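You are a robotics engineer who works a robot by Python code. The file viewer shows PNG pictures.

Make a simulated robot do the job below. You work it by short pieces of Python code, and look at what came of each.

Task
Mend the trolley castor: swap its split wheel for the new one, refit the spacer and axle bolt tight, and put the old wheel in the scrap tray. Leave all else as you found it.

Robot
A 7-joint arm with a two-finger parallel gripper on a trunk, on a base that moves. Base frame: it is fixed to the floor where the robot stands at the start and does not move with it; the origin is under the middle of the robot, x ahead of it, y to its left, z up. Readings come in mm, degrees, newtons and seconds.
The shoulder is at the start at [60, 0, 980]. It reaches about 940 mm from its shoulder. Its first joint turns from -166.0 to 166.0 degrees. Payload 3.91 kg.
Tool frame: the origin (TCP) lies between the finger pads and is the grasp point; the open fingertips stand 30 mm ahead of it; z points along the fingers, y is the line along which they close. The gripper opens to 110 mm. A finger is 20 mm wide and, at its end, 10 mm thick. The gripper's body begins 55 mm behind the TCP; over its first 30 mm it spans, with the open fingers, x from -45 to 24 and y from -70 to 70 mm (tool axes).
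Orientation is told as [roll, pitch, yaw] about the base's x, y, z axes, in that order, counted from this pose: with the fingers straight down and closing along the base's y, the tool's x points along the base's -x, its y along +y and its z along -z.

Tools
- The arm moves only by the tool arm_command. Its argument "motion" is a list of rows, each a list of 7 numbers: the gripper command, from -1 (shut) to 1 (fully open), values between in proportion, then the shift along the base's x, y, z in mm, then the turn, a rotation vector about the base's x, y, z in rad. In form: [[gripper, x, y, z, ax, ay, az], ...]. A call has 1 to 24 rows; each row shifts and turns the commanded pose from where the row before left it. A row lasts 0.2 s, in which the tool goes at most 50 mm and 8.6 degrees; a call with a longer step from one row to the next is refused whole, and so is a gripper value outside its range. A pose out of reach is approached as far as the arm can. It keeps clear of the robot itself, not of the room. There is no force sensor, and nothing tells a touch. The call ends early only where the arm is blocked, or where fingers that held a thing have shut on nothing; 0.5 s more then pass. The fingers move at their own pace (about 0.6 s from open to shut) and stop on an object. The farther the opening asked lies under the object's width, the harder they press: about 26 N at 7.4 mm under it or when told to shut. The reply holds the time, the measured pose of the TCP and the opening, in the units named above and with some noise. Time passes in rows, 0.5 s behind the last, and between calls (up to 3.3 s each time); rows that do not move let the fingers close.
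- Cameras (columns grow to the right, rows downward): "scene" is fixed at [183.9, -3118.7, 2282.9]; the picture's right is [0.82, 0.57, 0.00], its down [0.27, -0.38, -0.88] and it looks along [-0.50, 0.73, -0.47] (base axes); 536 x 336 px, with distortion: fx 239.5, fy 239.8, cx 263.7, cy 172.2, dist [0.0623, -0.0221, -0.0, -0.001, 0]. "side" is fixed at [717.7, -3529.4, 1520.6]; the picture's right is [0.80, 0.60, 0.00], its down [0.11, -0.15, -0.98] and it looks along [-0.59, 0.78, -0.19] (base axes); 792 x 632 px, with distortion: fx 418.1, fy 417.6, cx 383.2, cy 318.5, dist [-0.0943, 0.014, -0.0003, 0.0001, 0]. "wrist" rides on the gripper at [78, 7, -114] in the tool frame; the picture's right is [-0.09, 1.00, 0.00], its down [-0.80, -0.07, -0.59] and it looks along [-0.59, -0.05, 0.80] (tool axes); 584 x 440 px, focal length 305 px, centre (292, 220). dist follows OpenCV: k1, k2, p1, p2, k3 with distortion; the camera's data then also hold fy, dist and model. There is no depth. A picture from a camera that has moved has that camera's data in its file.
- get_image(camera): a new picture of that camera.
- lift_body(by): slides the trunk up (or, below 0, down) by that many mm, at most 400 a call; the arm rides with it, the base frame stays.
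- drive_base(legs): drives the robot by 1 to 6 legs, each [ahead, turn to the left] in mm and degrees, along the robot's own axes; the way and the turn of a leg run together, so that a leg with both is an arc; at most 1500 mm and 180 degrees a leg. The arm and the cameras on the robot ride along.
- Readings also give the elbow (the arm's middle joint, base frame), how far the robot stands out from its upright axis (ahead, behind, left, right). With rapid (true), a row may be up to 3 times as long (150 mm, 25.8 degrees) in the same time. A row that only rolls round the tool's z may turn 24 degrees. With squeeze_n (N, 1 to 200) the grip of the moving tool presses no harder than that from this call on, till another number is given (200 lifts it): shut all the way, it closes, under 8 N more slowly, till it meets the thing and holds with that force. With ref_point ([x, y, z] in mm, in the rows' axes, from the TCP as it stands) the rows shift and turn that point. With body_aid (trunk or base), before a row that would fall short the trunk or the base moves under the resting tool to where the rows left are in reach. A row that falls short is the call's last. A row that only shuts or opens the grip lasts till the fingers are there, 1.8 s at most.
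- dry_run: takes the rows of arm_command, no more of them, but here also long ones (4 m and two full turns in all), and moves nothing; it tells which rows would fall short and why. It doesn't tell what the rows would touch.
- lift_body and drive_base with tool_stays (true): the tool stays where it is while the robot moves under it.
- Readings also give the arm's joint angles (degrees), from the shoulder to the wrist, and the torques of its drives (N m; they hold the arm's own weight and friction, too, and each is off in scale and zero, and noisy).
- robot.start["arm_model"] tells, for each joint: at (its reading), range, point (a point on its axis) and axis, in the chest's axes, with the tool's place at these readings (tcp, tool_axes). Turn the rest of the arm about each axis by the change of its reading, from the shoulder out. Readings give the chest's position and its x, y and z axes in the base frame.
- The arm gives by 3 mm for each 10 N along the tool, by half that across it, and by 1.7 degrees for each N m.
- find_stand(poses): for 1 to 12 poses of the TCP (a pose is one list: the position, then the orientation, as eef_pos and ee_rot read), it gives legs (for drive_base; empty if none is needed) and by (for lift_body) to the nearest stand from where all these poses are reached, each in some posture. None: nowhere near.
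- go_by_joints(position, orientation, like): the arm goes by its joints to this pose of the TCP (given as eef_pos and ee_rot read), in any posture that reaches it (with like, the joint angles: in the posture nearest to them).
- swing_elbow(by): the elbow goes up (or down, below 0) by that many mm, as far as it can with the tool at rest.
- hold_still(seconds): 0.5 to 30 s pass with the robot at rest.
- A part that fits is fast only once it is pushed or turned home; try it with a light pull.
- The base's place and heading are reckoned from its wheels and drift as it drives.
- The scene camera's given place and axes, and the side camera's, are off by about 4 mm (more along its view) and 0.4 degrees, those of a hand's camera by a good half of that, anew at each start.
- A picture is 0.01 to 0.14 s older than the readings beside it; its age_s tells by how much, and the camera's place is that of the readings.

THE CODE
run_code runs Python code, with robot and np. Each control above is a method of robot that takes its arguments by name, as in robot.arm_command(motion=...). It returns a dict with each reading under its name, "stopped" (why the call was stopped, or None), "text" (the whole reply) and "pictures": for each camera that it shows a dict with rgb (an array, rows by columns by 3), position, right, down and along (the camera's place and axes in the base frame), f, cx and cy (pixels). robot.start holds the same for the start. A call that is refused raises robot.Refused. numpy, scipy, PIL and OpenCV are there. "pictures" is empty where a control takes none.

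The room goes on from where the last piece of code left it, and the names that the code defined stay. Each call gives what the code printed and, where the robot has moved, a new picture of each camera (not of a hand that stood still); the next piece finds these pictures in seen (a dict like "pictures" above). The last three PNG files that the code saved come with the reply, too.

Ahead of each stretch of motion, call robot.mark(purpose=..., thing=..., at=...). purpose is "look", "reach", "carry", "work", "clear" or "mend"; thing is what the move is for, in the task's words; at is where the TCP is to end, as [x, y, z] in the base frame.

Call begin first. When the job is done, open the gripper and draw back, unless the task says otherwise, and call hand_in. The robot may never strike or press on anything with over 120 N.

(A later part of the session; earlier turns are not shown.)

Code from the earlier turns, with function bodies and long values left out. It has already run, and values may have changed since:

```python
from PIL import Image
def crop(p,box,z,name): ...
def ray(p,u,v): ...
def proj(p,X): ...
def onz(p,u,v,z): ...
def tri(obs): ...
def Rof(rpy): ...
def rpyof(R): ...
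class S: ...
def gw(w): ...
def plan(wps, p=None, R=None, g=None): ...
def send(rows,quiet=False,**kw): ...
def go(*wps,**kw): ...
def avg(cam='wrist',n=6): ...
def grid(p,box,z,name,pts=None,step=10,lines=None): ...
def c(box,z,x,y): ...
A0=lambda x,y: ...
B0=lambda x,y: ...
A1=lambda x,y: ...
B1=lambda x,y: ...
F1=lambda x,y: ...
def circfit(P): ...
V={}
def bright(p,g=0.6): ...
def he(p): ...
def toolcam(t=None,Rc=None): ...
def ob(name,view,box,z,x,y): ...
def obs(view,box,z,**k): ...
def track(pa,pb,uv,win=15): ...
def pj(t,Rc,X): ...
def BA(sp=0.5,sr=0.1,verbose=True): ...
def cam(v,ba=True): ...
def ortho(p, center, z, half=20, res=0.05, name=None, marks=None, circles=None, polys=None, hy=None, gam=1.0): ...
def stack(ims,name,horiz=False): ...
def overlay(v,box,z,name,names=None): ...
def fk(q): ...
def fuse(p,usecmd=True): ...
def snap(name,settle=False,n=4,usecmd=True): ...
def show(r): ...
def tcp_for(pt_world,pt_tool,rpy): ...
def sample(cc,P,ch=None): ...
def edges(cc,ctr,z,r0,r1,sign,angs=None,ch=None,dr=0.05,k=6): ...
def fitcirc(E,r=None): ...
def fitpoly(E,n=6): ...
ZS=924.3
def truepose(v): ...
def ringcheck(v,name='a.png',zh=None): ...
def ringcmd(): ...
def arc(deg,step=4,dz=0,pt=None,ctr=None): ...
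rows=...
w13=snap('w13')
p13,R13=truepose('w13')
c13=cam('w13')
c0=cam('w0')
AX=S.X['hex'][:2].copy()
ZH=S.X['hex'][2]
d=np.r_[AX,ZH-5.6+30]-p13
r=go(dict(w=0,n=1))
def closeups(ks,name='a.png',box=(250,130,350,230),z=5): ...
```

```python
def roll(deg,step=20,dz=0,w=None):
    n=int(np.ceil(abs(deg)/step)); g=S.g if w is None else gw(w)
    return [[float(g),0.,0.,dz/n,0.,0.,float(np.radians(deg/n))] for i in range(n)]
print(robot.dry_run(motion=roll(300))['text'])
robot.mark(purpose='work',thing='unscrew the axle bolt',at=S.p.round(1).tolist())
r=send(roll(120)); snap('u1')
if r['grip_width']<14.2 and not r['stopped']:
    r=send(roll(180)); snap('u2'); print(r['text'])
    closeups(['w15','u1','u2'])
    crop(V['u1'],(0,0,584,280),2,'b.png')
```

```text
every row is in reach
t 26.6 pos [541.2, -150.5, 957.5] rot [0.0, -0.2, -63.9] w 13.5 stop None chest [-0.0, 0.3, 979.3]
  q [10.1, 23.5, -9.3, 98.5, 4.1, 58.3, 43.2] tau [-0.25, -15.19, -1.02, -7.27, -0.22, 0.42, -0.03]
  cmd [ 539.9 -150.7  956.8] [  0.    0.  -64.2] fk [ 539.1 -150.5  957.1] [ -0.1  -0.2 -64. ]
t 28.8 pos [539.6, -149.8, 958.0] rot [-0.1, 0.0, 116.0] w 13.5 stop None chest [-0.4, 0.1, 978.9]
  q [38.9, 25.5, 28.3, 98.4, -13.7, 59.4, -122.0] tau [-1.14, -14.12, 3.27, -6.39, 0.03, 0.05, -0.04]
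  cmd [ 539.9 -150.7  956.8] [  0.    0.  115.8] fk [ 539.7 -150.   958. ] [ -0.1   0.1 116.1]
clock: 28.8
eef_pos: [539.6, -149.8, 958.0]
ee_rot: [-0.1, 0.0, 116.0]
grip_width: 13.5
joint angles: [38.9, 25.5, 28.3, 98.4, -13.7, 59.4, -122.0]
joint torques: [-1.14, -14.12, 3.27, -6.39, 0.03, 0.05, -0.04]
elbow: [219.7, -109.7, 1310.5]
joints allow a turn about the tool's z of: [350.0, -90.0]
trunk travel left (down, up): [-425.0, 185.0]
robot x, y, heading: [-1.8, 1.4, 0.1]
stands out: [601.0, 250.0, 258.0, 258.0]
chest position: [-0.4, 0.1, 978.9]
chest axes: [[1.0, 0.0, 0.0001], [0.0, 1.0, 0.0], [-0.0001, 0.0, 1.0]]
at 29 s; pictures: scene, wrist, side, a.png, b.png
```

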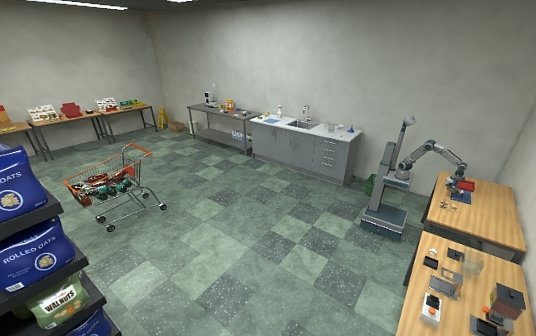

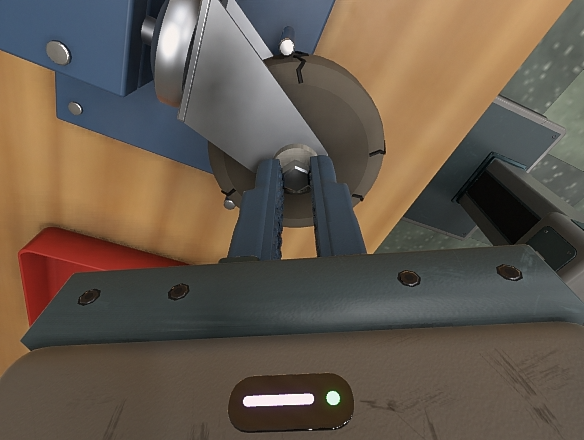

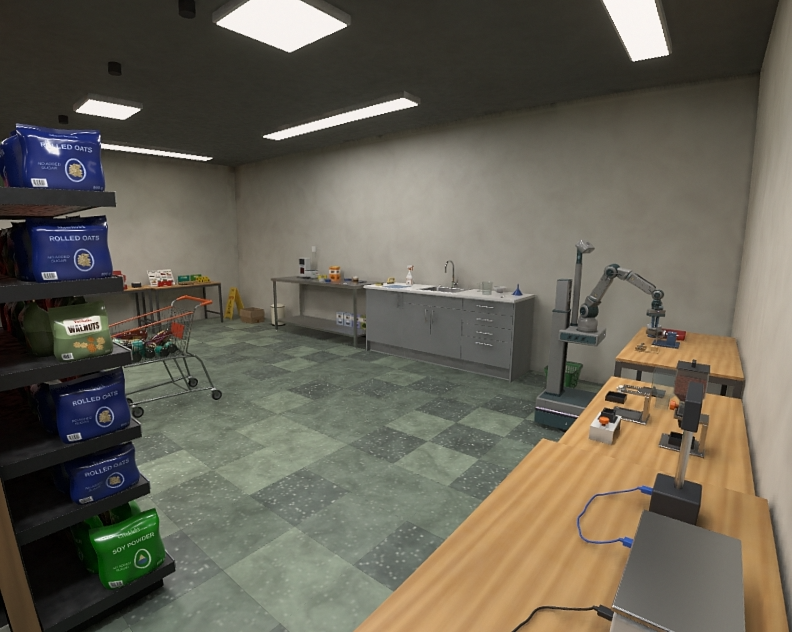

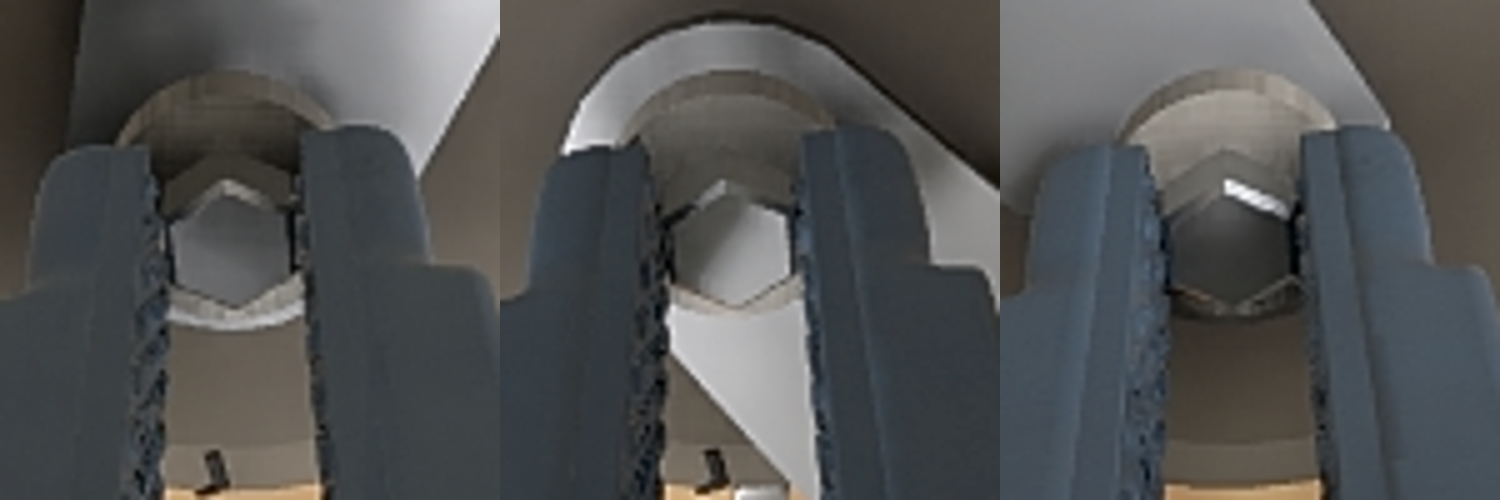

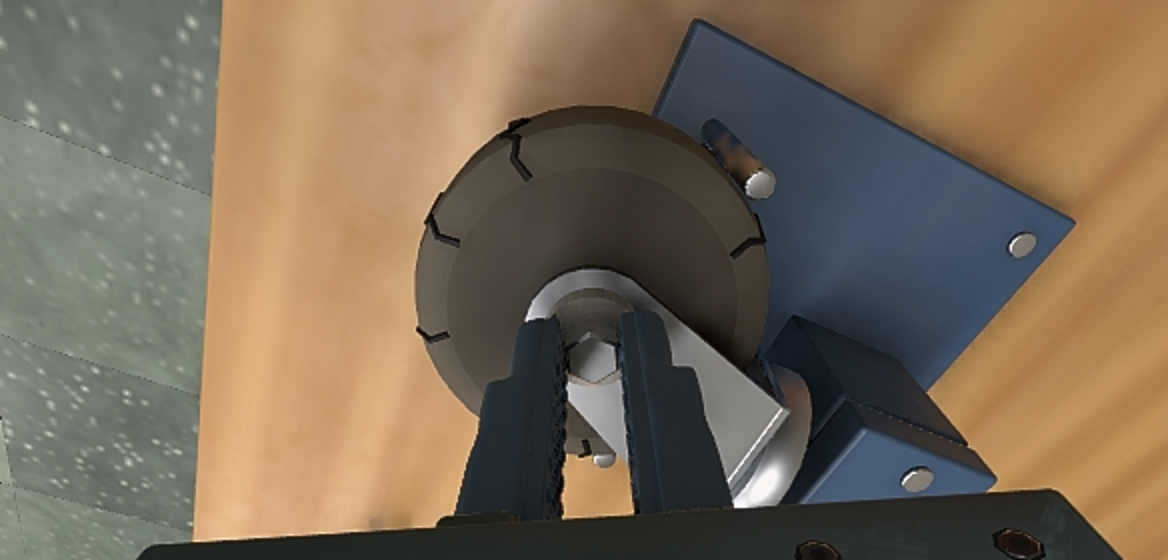

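```python
def spz(k):
    # heights of spacer top and hex top in the tool frame, taking both on the tool's axis
    tc=toolcam(); tc['rgb']=V[k]['rgb']
    hx=fitpoly(edges(tc,[0,0],24.4,4.5,7.8,0))
    print(k,'hex@24.4',hx)
r=send(roll(60,8.58,dz=3.5)); snap('u3'); print(r['text'])
closeups(['w15','u2','u3'])
for k in ['w14','w15','u1','u2','u3']: spz(k)
```

```text
t 30.5 pos [539.5, -149.8, 958.3] rot [0.0, 0.2, 175.7] w 13.5 stop None chest [0.4, -0.3, 979.5]
  q [51.9, 29.9, 47.0, 98.7, -24.6, 61.9, -172.7] tau [-1.05, -16.88, 6.87, -8.84, 0.32, 0.6, 0.07]
  cmd [ 539.9 -150.7  960.3] [  0.    0.  175.8] fk [ 538.8 -149.4  958.6] [  0.2   0.3 175.8]
clock: 30.5
eef_pos: [539.5, -149.8, 958.3]
ee_rot: [0.0, 0.2, 175.7]
grip_width: 13.5
joint angles: [51.9, 29.9, 47.0, 98.7, -24.6, 61.9, -172.7]
joint torques: [-1.05, -16.88, 6.87, -8.84, 0.32, 0.6, 0.07]
elbow: [213.6, -149.9, 1302.1]
joints allow a turn about the tool's z of: [360.0, -30.0]
trunk travel left (down, up): [-425.0, 185.0]
robot x, y, heading: [-1.8, 1.4, 0.1]
stands out: [642.0, 250.0, 258.0, 258.0]
chest position: [0.4, -0.3, 979.5]
chest axes: [[1.0, 0.0, -0.0007], [0.0, 1.0, 0.0006], [0.0007, -0.0006, 1.0]]
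w14 hex@24.4 [ 0.91 -0.4   6.44 -0.94  0.12]
w15 hex@24.4 [ 0.1  -0.01  5.85 -1.56  0.14]
u1 hex@24.4 [ 0.23 -0.06  5.79 -2.23  0.18]
u2 hex@24.4 [ 0.69 -0.03  6.62 -0.2   0.34]
u3 hex@24.4 [ 0.18  0.03  5.78 -1.4   0.27]
at 30 s; pictures: scene, wrist, side, a.png
```

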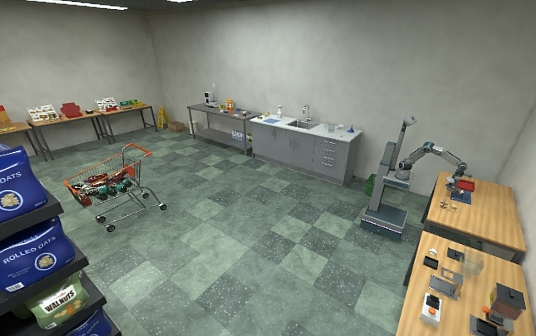

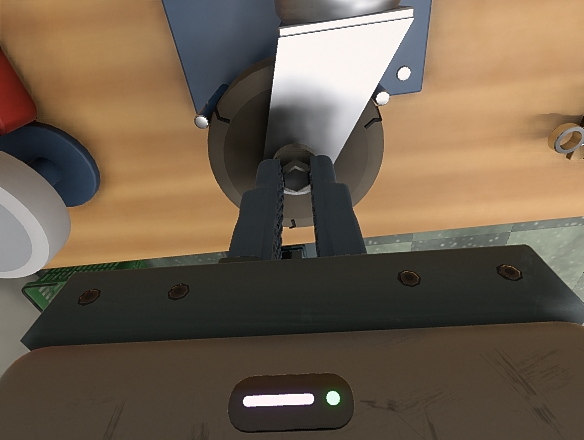

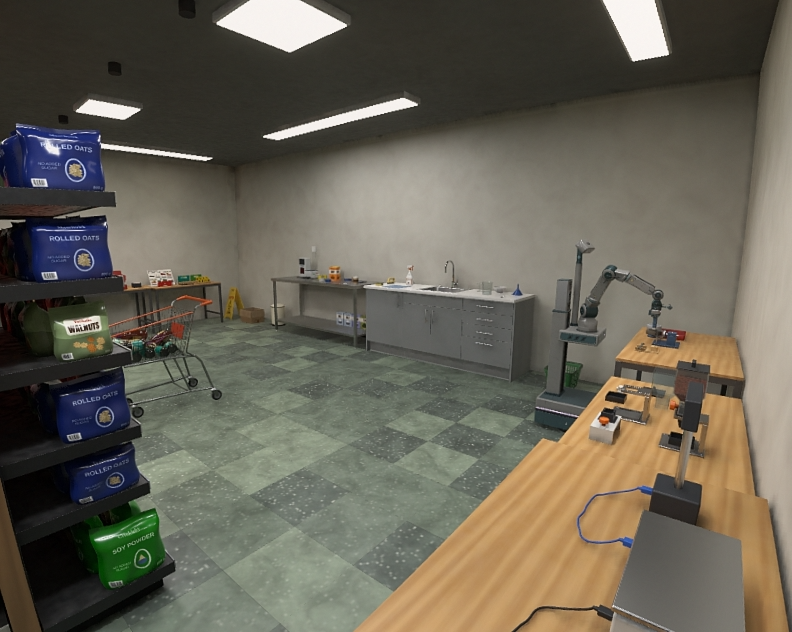

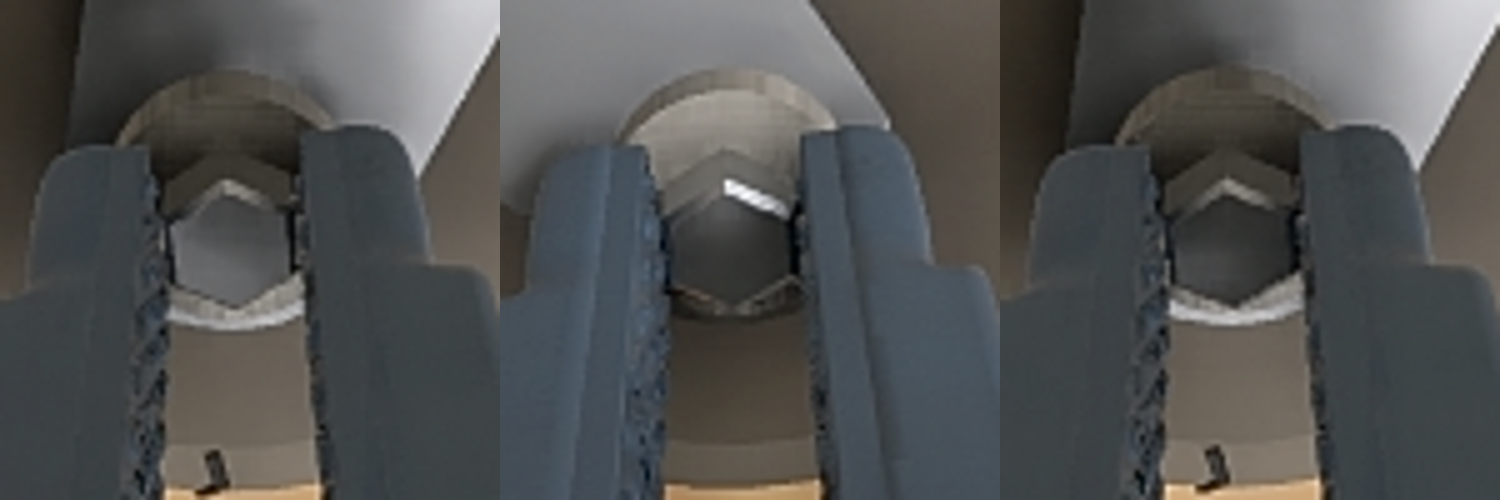

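```python
S.turned=417.5
def unscrew(name,zgrip):
    robot.mark(purpose='work',thing='unscrew the axle bolt',at=[539.8,-150.5,zgrip+1.3])
    rows=plan([dict(p=[539.9,-150.6,zgrip],w=24,n=2)])+roll(-360,24,w=24)+[[-1.,0,0,0,0,0,0]]
    for row in rows: row[6]=float(np.clip(row[6],-0.41887,0.41887))
    r=send(rows); snap(name+'a')
    assert 12.5<r['grip_width']<14.2 and not r['stopped']
    r=send(roll(335,24)+roll(25,8.5,dz=4)); snap(name+'b'); S.turned+=360
    return r
r=unscrew('u4',957.4)
closeups(['u3','u4a','u4b'])
for k in ['u4a','u4b']: spz(k)
```

```text
t 34.7 pos [539.1, -149.9, 957.9] rot [-0.1, -0.2, 175.5] w 13.5 stop None chest [-0.4, -0.0, 979.2]
  q [-2.1, 25.2, -25.5, 98.2, 12.3, 59.6, 156.9] tau [-1.99, -14.98, -0.01, -7.86, 0.36, -0.03, 0.01]
  cmd [ 539.9 -150.6  957.4] [  0.    0.  175.8] fk [ 539.4 -150.2  957.8] [ -0.1  -0.2 175.5]
t 38.5 pos [539.0, -149.0, 958.9] rot [-0.1, -0.2, 176.0] w 13.5 stop None chest [0.2, -0.3, 979.7]
  q [55.5, 32.3, 52.8, 98.4, -28.3, 63.9, -169.9] tau [-0.5, -17.25, 6.38, -9.92, -0.02, -0.09, -0.03]
  cmd [ 539.9 -150.6  961.4] [  0.    0.  175.8] fk [ 538.2 -149.8  958.8] [ -0.   -0.2 175.9]
u4a hex@24.4 [-0.24 -0.09  6.48  3.25  0.38]
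u4b hex@24.4 [-0.1   0.08  6.39  1.46  0.2 ]
at 38 s; pictures: scene, wrist, side, a.png
```

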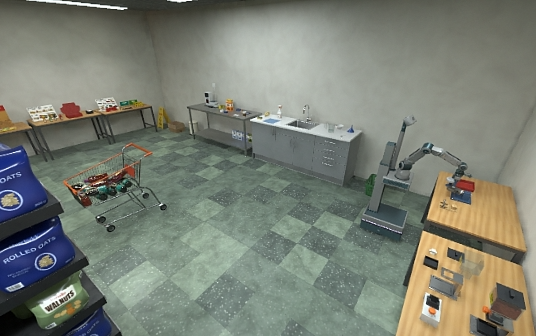

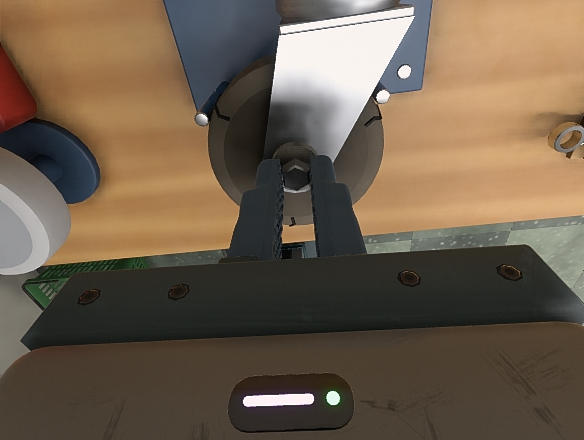

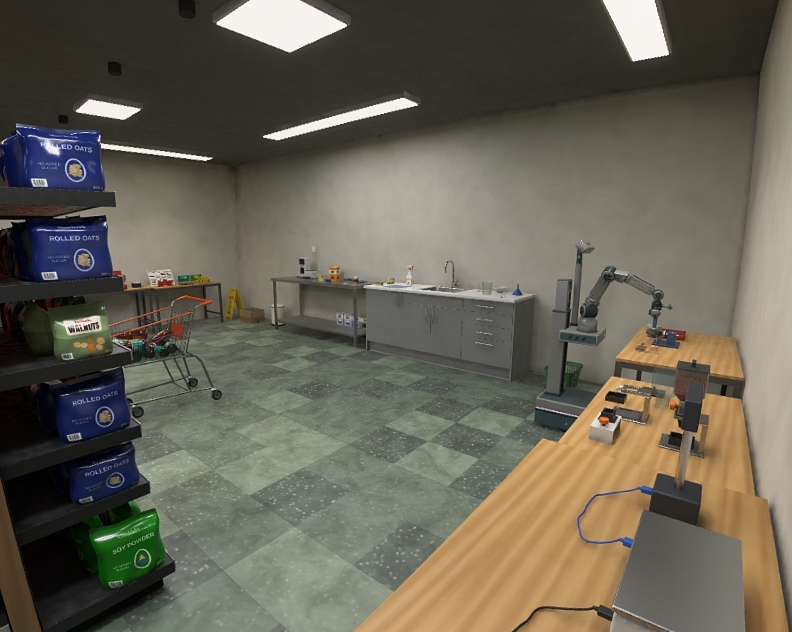

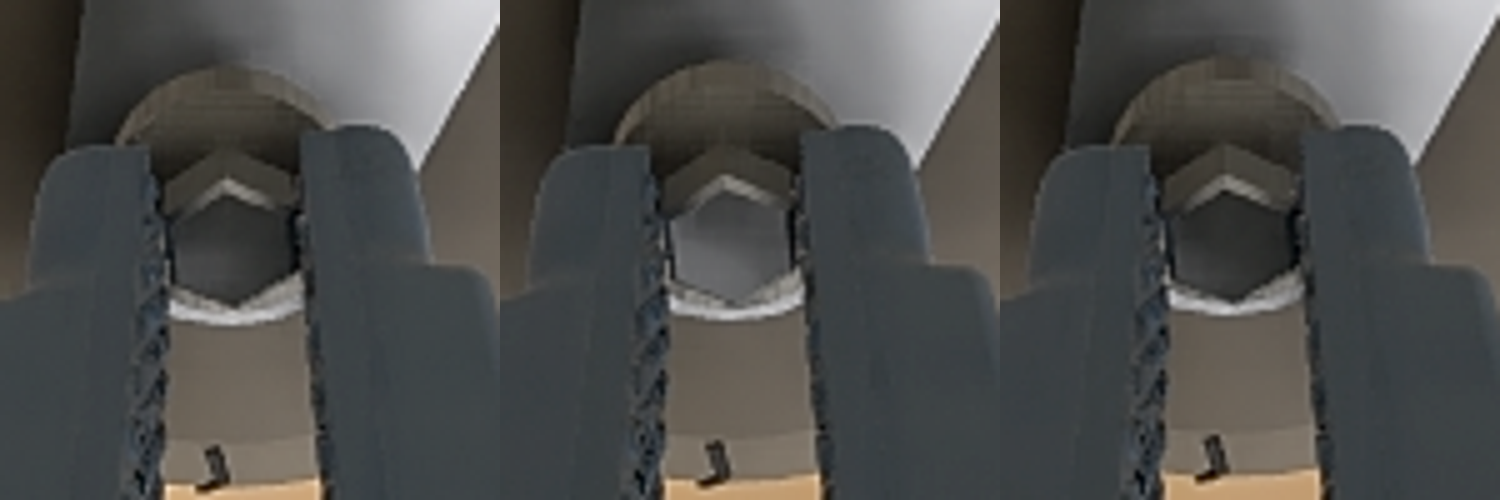

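```python
def unscrew(name,zgrip):
    robot.mark(purpose='work',thing='unscrew the axle bolt',at=[539.8,-150.5,zgrip+1.3])
    rows=plan([dict(p=[540.3,-150.6,zgrip],w=24,n=2)])+roll(-360,24,w=24)+[[-1.,0,0,0,0,0,0]]
    for row in rows: row[6]=float(np.clip(row[6],-0.41887,0.41887))
    r=send(rows); snap(name+'a')
    assert 12.5<r['grip_width']<14.2 and not r['stopped']
    r=send(roll(335,24)+roll(25,8.5,dz=4)); snap(name+'b'); S.turned+=360
    return r
r=unscrew('u5',958.0)
closeups(['u4b','u5a','u5b'])
for k in ['u5a','u5b']: spz(k)
```

```text
t 43.1 pos [539.9, -150.0, 958.1] rot [0.2, 0.2, 175.8] w 13.5 stop None chest [-0.2, 0.2, 979.1]
  q [0.6, 24.5, -21.7, 98.6, 10.2, 58.7, 158.4] tau [-0.73, -15.21, -1.25, -7.82, -0.01, 0.11, -0.03]
  cmd [ 540.3 -150.6  958. ] [  0.    0.  175.8] fk [ 539.2 -150.   957.1] [  0.2   0.1 175.8]
t 46.9 pos [540.8, -150.8, 958.6] rot [0.2, 0.0, 176.1] w 13.5 stop None chest [0.1, -0.1, 979.2]
  q [57.6, 33.8, 56.5, 98.4, -31.0, 64.7, -167.9] tau [-0.5, -17.0, 7.07, -9.94, -0.07, 0.05, 0.04]
  cmd [ 540.3 -150.6  962. ] [  0.    0.  175.8] fk [ 539.3 -149.6  959.8] [  0.1   0.2 176.1]
u5a hex@24.4 [-0.56 -0.16  6.02 -0.57  0.22]
u5b hex@24.4 [-0.76  0.24  6.03 -2.79  0.28]
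at 47 s; pictures: scene, wrist, side, a.png
```

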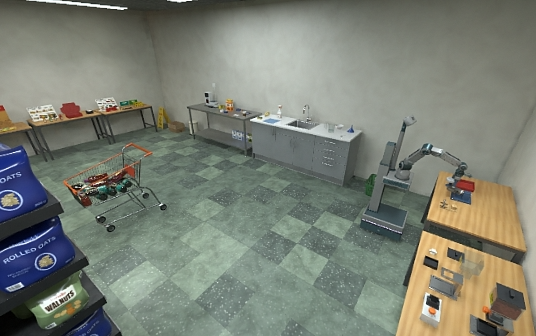

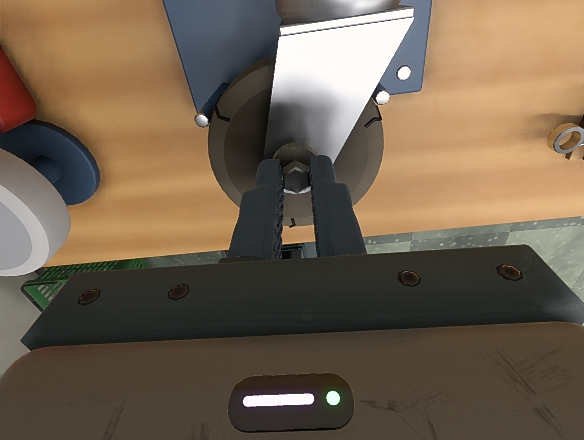

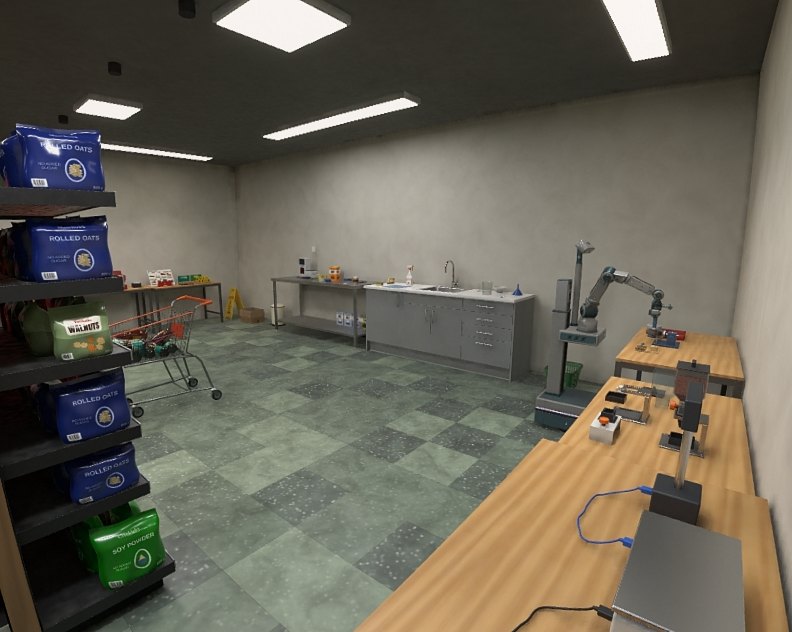

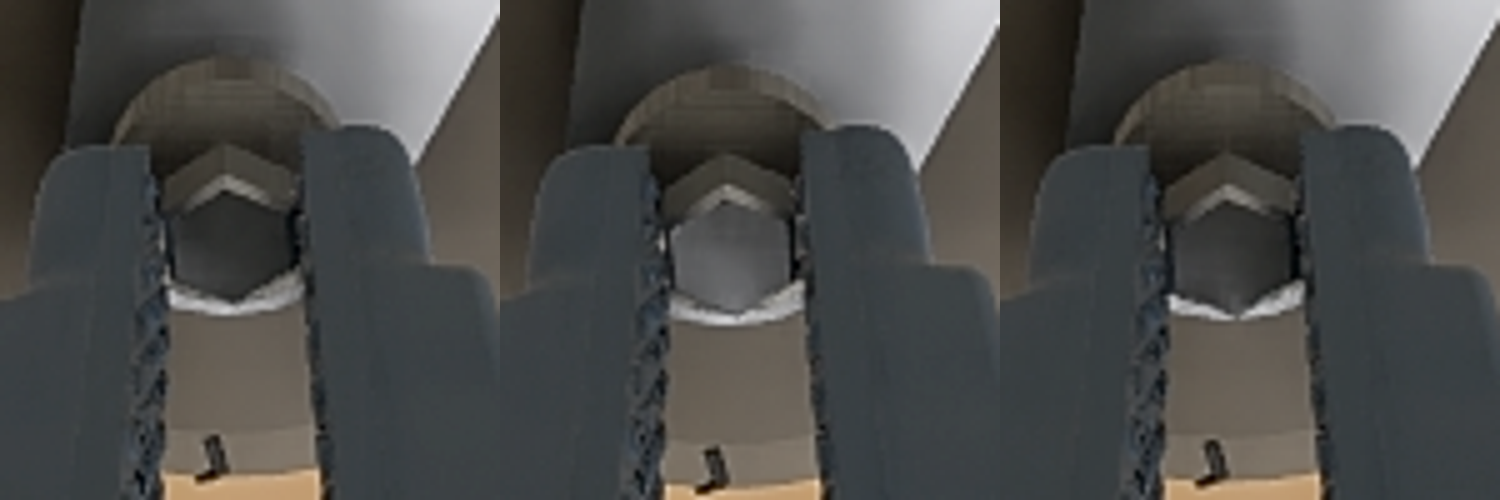

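```python
r=unscrew('u6',958.6)
closeups(['u5b','u6a','u6b'])
for k in ['u6a','u6b']: spz(k)
```

```text
t 51.1 pos [540.9, -150.9, 958.6] rot [-0.2, 0.0, 175.6] w 13.5 stop None chest [-0.4, 0.1, 979.6]
  q [2.2, 24.3, -19.8, 98.3, 9.6, 59.1, 159.1] tau [-1.17, -14.63, 0.3, -7.34, 0.27, 0.22, -0.06]
  cmd [ 540.3 -150.6  958.6] [  0.    0.  175.8] fk [ 539.3 -150.   958.6] [ -0.2  -0.  175.6]
t 54.9 pos [540.2, -149.9, 959.5] rot [0.2, 0.0, 176.0] w 13.5 stop None chest [0.2, -0.2, 979.6]
  q [58.4, 34.5, 58.0, 98.3, -32.0, 65.3, -166.9] tau [-0.53, -17.19, 7.17, -10.28, -0.12, -0.08, -0.01]
  cmd [ 540.3 -150.6  962.6] [  0.    0.  175.8] fk [ 539.5 -149.4  960.5] [  0.1   0.1 175.9]
u6a hex@24.4 [-0.73 -0.15  6.03 -2.31  0.17]
u6b hex@24.4 [-0.75  0.13  5.91  0.4   0.2 ]
at 55 s; pictures: scene, wrist, side, a.png
```

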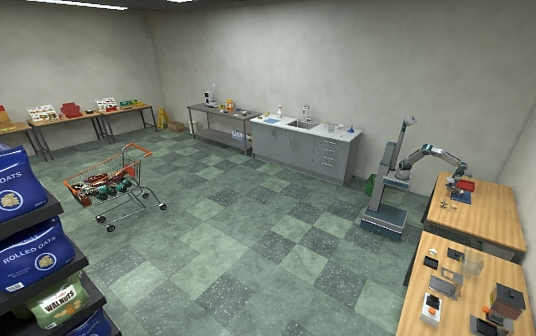

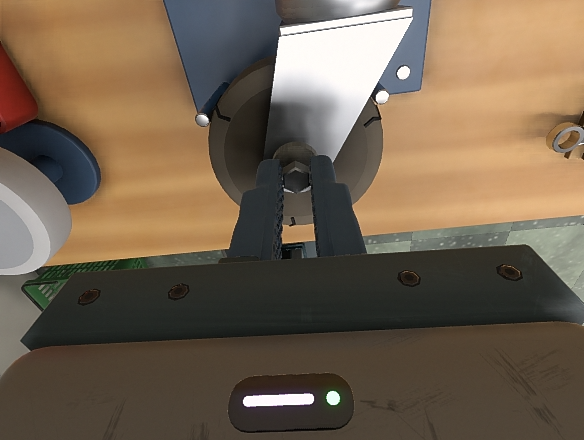

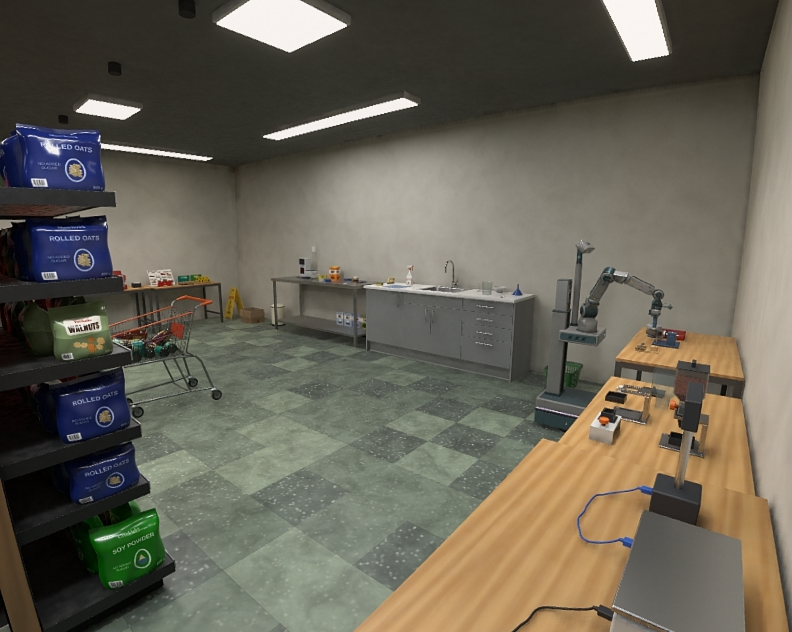

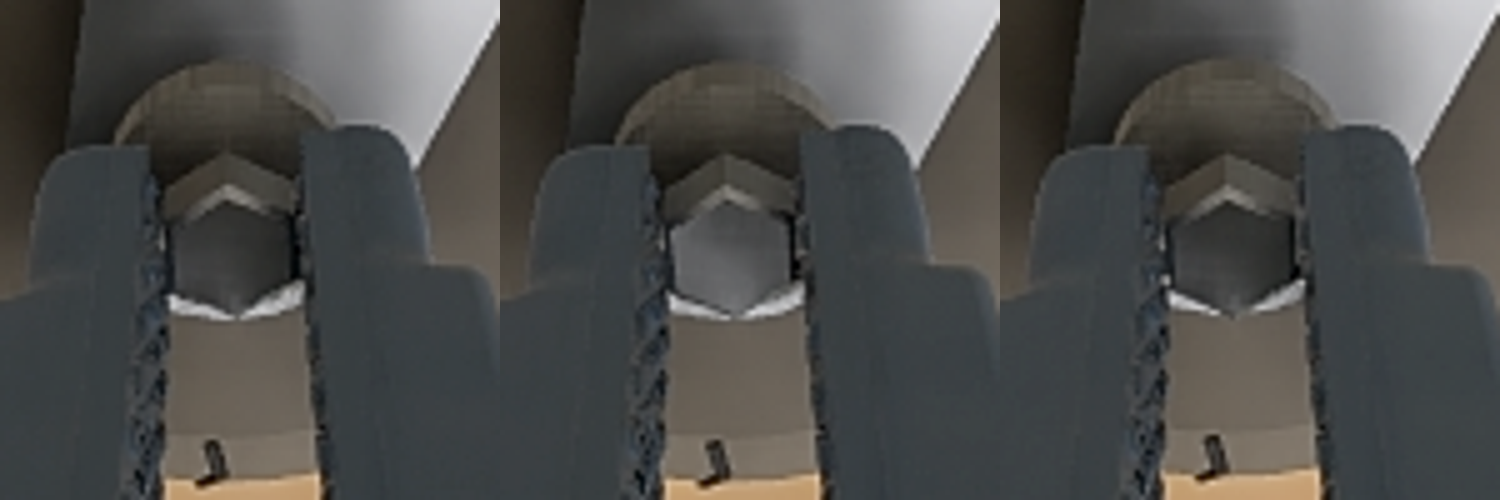

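```python
r=unscrew('u7',959.4)
closeups(['u6b','u7a','u7b'])
for k in ['u7a','u7b']: spz(k)
```

```text
t 59.1 pos [540.3, -150.9, 959.2] rot [0.1, 0.2, 175.8] w 13.5 stop None chest [-0.1, -0.0, 979.1]
  q [2.8, 24.1, -18.8, 98.4, 8.8, 58.8, 159.5] tau [-1.22, -15.9, 0.05, -7.24, 0.15, 0.38, -0.08]
  cmd [ 540.3 -150.6  959.4] [  0.    0.  175.8] fk [ 539.5 -149.8  958.8] [  0.1   0.1 175.9]
t 63.0 pos [540.2, -149.9, 962.8] rot [0.1, 0.1, 175.9] w 13.5 stop None chest [-0.9, -0.1, 980.7]
  q [58.5, 34.4, 58.1, 98.1, -31.9, 65.6, -167.0] tau [-0.6, -14.34, 6.12, -7.31, 0.02, 0.1, 0.01]
  cmd [ 540.3 -150.6  963.4] [  0.    0.  175.8] fk [ 539.4 -150.   962.5] [  0.1   0.1 175.8]
u7a hex@24.4 [-1.6   0.14  6.04 -5.52  0.18]
u7b hex@24.4 [-0.95 -0.08  6.39  2.27  0.19]
at 63 s; pictures: scene, wrist, side, a.png
```

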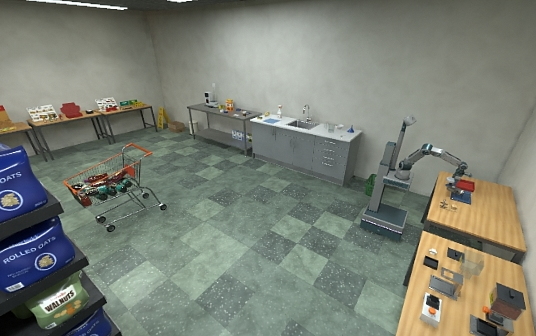

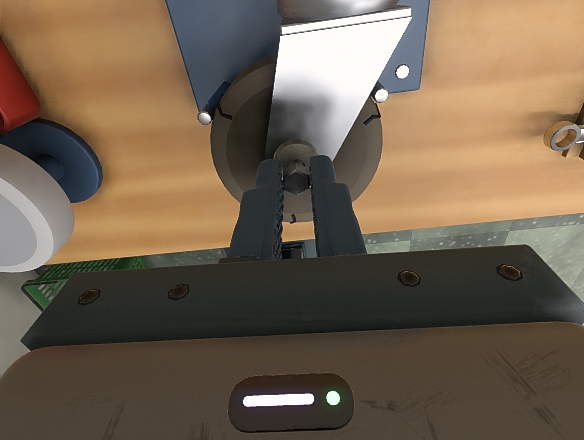

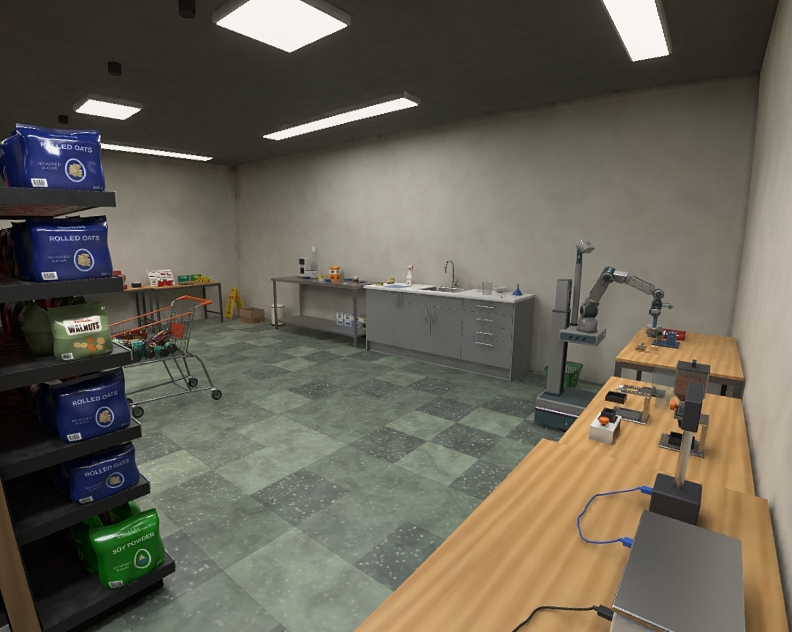

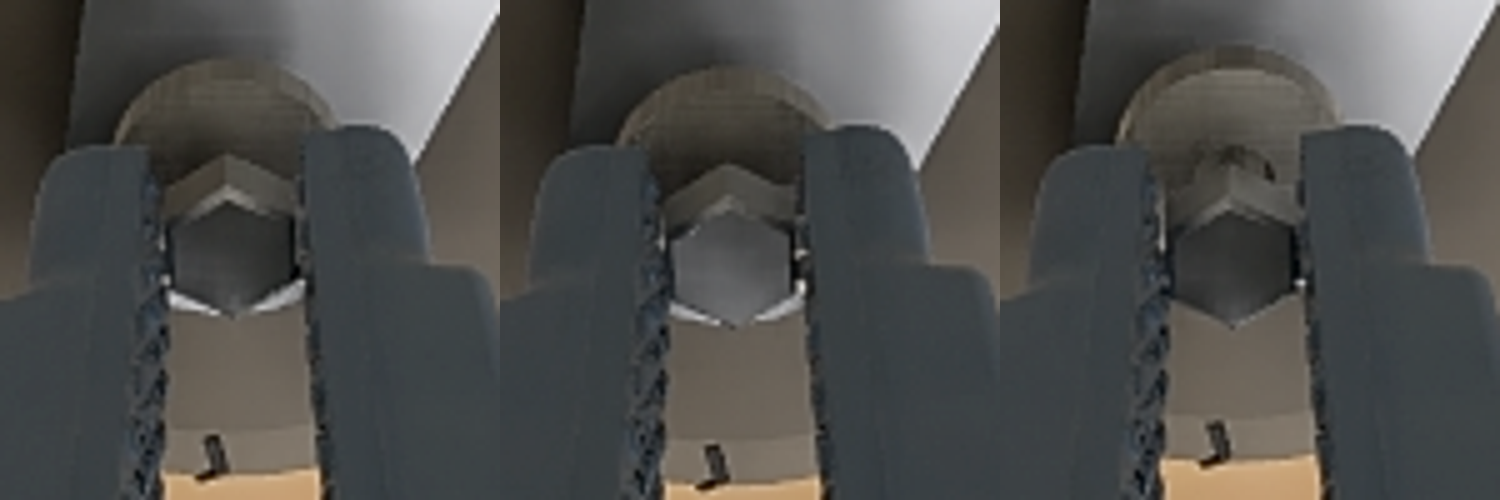

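```python
robot.mark(purpose='carry',thing='axle bolt to the holder block',at=[570,-431,915])
r=go(dict(p=S.p+[0,0,12],n=2),dict(p=S.p+[0,0,80],rpy=[0,0,130],n=6))
snap('b1'); crop(V['b1'],(220,50,380,220),6,'a.png')
```

```text
t 65.0 pos [539.7, -149.7, 1042.9] rot [0.0, 0.2, 130.0] w 13.5 stop None chest [-0.6, -0.3, 980.7]
  q [53.6, 25.6, 50.1, 90.4, -20.4, 73.4, -130.4] tau [-0.72, -14.18, 4.29, -8.23, 0.02, 0.12, -0.04]
  cmd [ 540.3 -150.6 1043.4] [  0.   0. 130.] fk [ 539.4 -149.3 1042.1] [  0.    0.2 130. ]
at 65 s; pictures: scene, wrist, side, a.png
```

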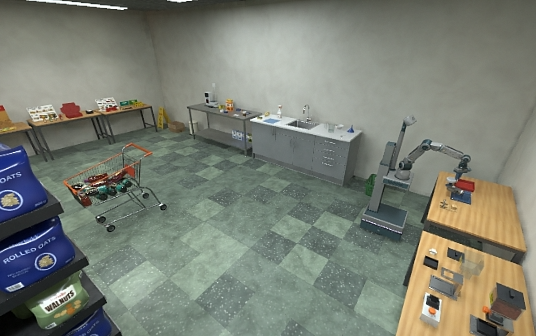

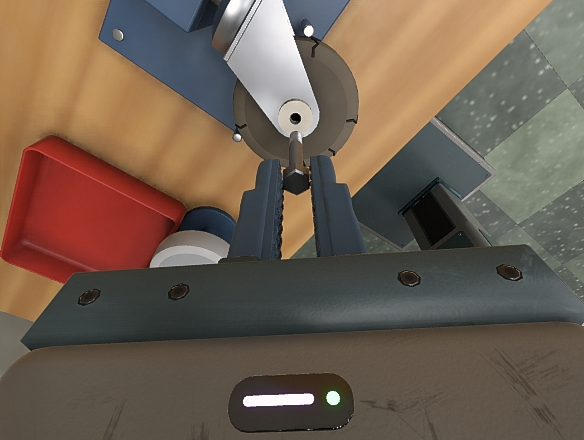

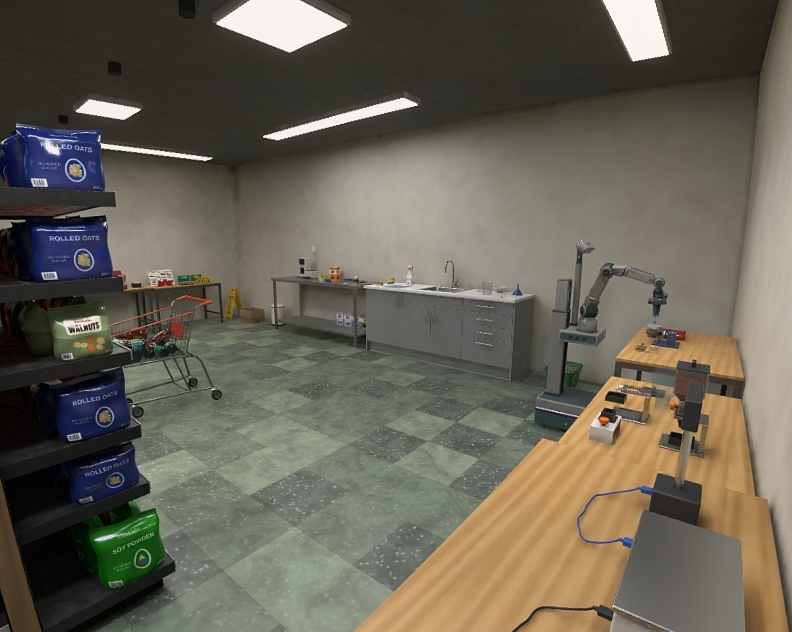

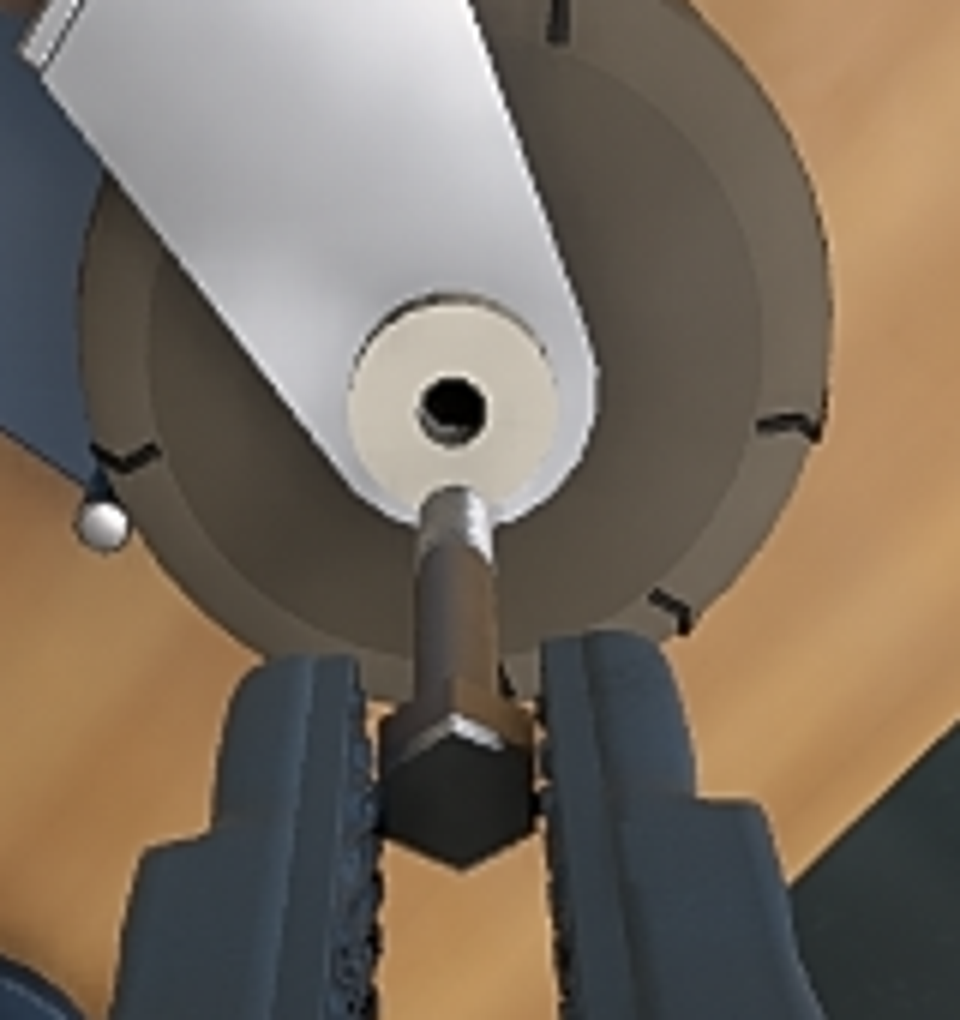

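```python
obs('b1',(220,50),6,crack4=(558,42),crack5=(157,449),pin2=(101,527),crack1=(757,426),crack2=(652,596))
BA(0.5,0.1,False); print(truepose('b1')[0])
cb=cam('b1'); tc=toolcam(); tc['rgb']=cb['rgb']
for z in (70,75,80,85,90): print(z,onz(tc,220+453/6,50+487/6,z),onz(tc,220+418/6,50+525/6,z),onz(tc,220+492/6,50+521/6,z))
print('head',[onz(tc,220+457/6,50+800/6,z) for z in (20,21,22)])
for z in (924,925,926):
    print(fitcirc(edges(cb,AX,z,3,6,1)),fitcirc(edges(cb,AX,z,11.5,14.5,-1,ch=[1,0,-1])))
p=avg('wrist',12); crop(bright(p,0.5),(280,100,312,136),24,'a.png')
ortho(cb,(630,110),865,half=130,hy=130,res=0.3,name='b.png')
ortho(cam('u2'),(630,110),865,half=130,hy=130,res=0.3,name='c.png')
print('hole',fitcirc(edges(cam('w3'),S.X['hole'],S.X['hole'][2],3,7,1)),fitcirc(edges(cam('w2'),S.X['hole'],S.X['hole'][2],3,7,1)))
```

```text
t [  74.26    4.55 -109.16] rot [ 0.08 -0.03 -0.03] fing [ 9.78  0.95 29.79] sd [0.36 0.26 0.79 0.08 0.1  0.07 0.08 0.13 0.7 ] cost 33.70275925190565
[ 539.78 -149.3  1042.53]
70 [ 8.49  0.7  70.  ] [ 4.87 -3.16 70.  ] [ 4.63  4.35 70.  ]
75 [ 6.66  0.59 75.  ] [ 2.93 -3.38 75.  ] [ 2.69  4.34 75.  ]
80 [ 4.82  0.48 80.  ] [ 1.   -3.59 80.  ] [ 0.75  4.34 80.  ]
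85 [ 2.99  0.38 85.  ] [-0.94 -3.81 85.  ] [-1.2   4.33 85.  ]
90 [ 1.15  0.27 90.  ] [-2.88 -4.02 90.  ] [-3.14  4.33 90.  ]
head [array([ 1.09,  0.  , 20.  ]), array([ 0.52, -0.03, 21.  ]), array([-0.04, -0.07, 22.  ])]
[ 539.79 -149.81    4.27    0.12] [ 540.22 -150.38   13.24    0.27]
[ 539.98 -150.07    4.26    0.1 ] [ 540.37 -150.58   13.22    0.26]
[ 540.16 -150.34    4.25    0.11] [ 540.5  -150.83   13.15    0.18]
hole [ 569.9  -431.23    5.53    0.07] [ 569.85 -431.14    5.49    0.07]
at 65 s; pictures: a.png, b.png, c.png
```

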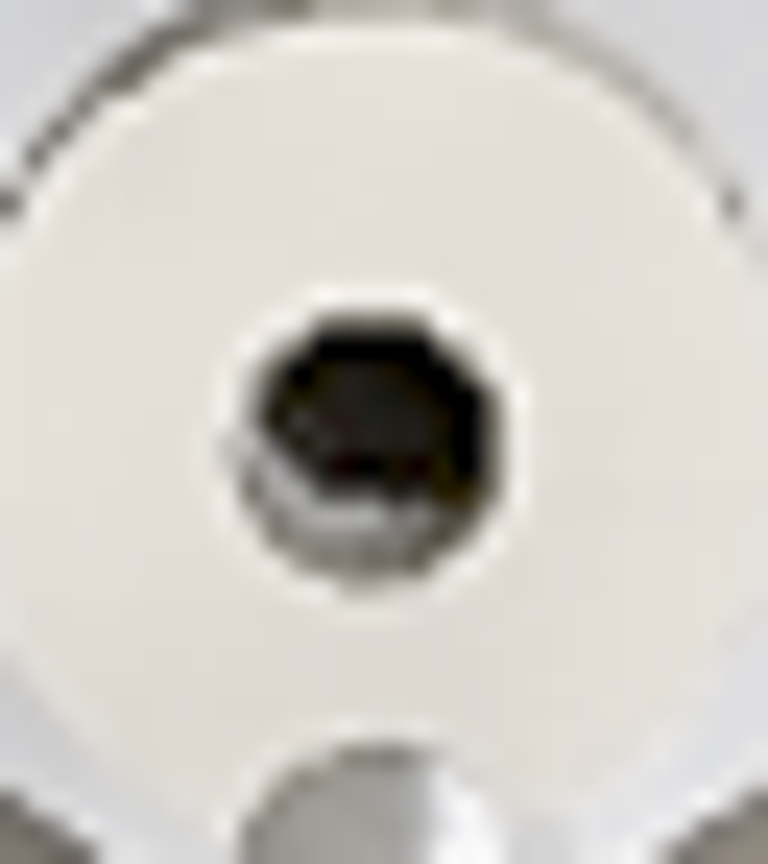

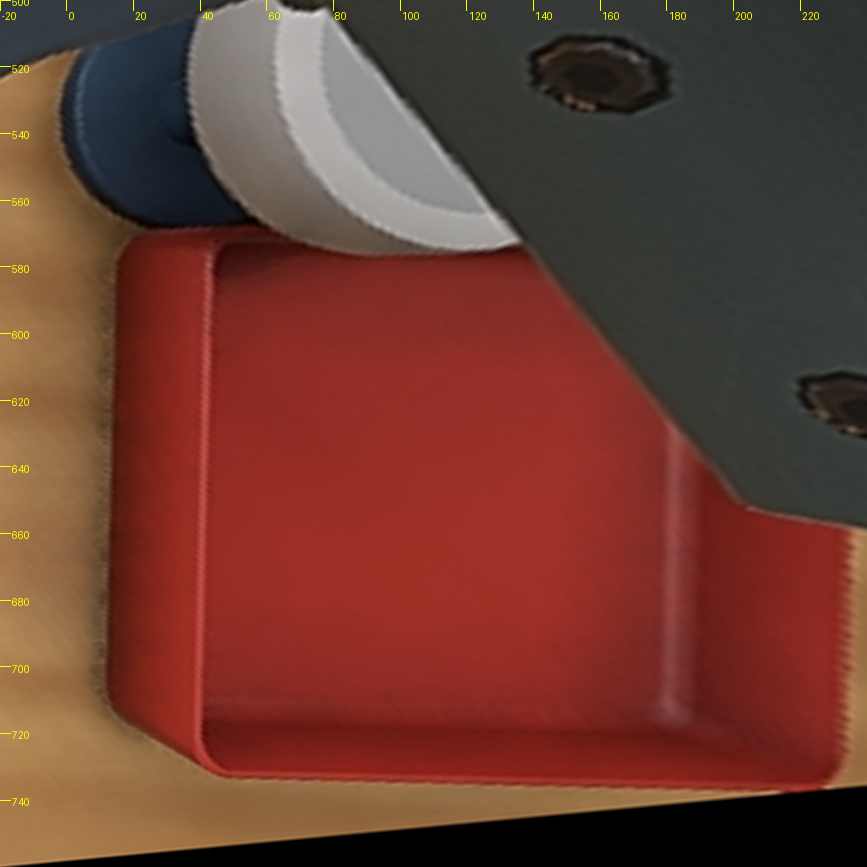

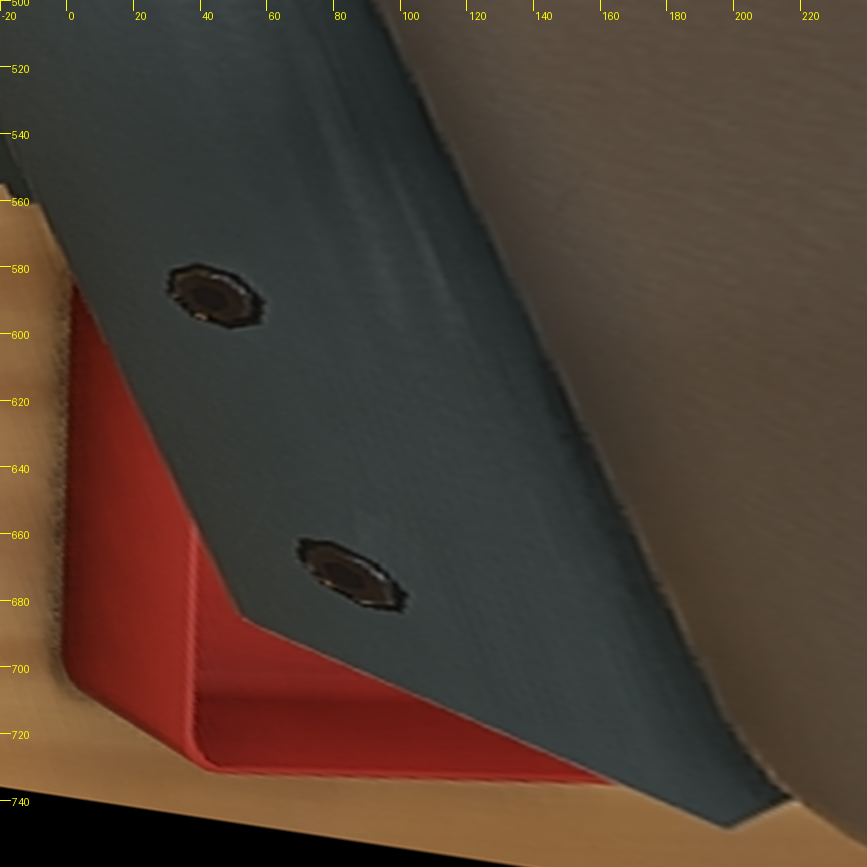

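```python
c0=cam('w0'); print(fitcirc(edges(c0,[529.3,72.8],912,3,8,1)))
ortho(c0,(529,73),912,half=20,res=0.06,name='b.png',circles=[(529.3,72.8,4.5),(529.3,72.8,6)])
HOLE=np.array([569.9,-431.2,856.1]); TIP=np.array([0.3,0.35,83.5])
hov=tcp_for(HOLE+[0,0,5],TIP,[0,0,60])
rows=plan([dict(p=[556,-300,1025],rpy=[0,0,95]),dict(p=hov+[0,8,25],rpy=[0,0,64]),dict(p=hov,rpy=[0,0,60],n=2)])
print(robot.dry_run(motion=rows)['text'])
r=send(rows); snap('b2'); c_=cam('b2')
def tipcheck(k,ctr,z,r0,r1,name='a.png'):
    c_=cam(k); p=V[k]; R=Rof(p['rot']); tw=p['eef']+R@TIP
    h=fitcirc(edges(c_,ctr,z,r0,r1,1,np.arange(-100,100,3)+p['rot'][2]+180)); print('tip',tw,'hole',h)
    a=ortho(c_,ctr,z,half=20,res=0.055,circles=[(*tw[:2],4),h[:3]],marks=[tw],gam=0.7)
    b=ortho(c_,ctr,tw[2],half=20,res=0.055,circles=[(*tw[:2],3.3)],marks=[tw],gam=0.7)
    stack([a,b],name,True); return tw,h
tw,h=tipcheck('b2',HOLE,HOLE[2],3.5,7.5)
```

```text
[529.2   72.48   5.84   0.26]
every row is in reach
t 67.7 pos [570.1, -430.4, 944.1] rot [-0.1, 0.0, 59.8] w 13.5 stop None chest [-0.1, 1.2, 979.5]
  q [51.6, 52.7, 26.8, 52.6, -21.5, 78.7, -89.9] tau [-0.91, -22.47, 3.33, -8.19, -0.1, 0.11, -0.02]
  cmd [ 570.4 -431.1  944.6] [ 0.  0. 60.] fk [ 569.  -430.6  944.4] [ 0.   0.  59.7]
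tip [ 569.2  -430.81  860.88] hole [ 570.37 -431.84    5.54    0.07]
at 68 s; pictures: scene, wrist, side, b.png, a.png
```

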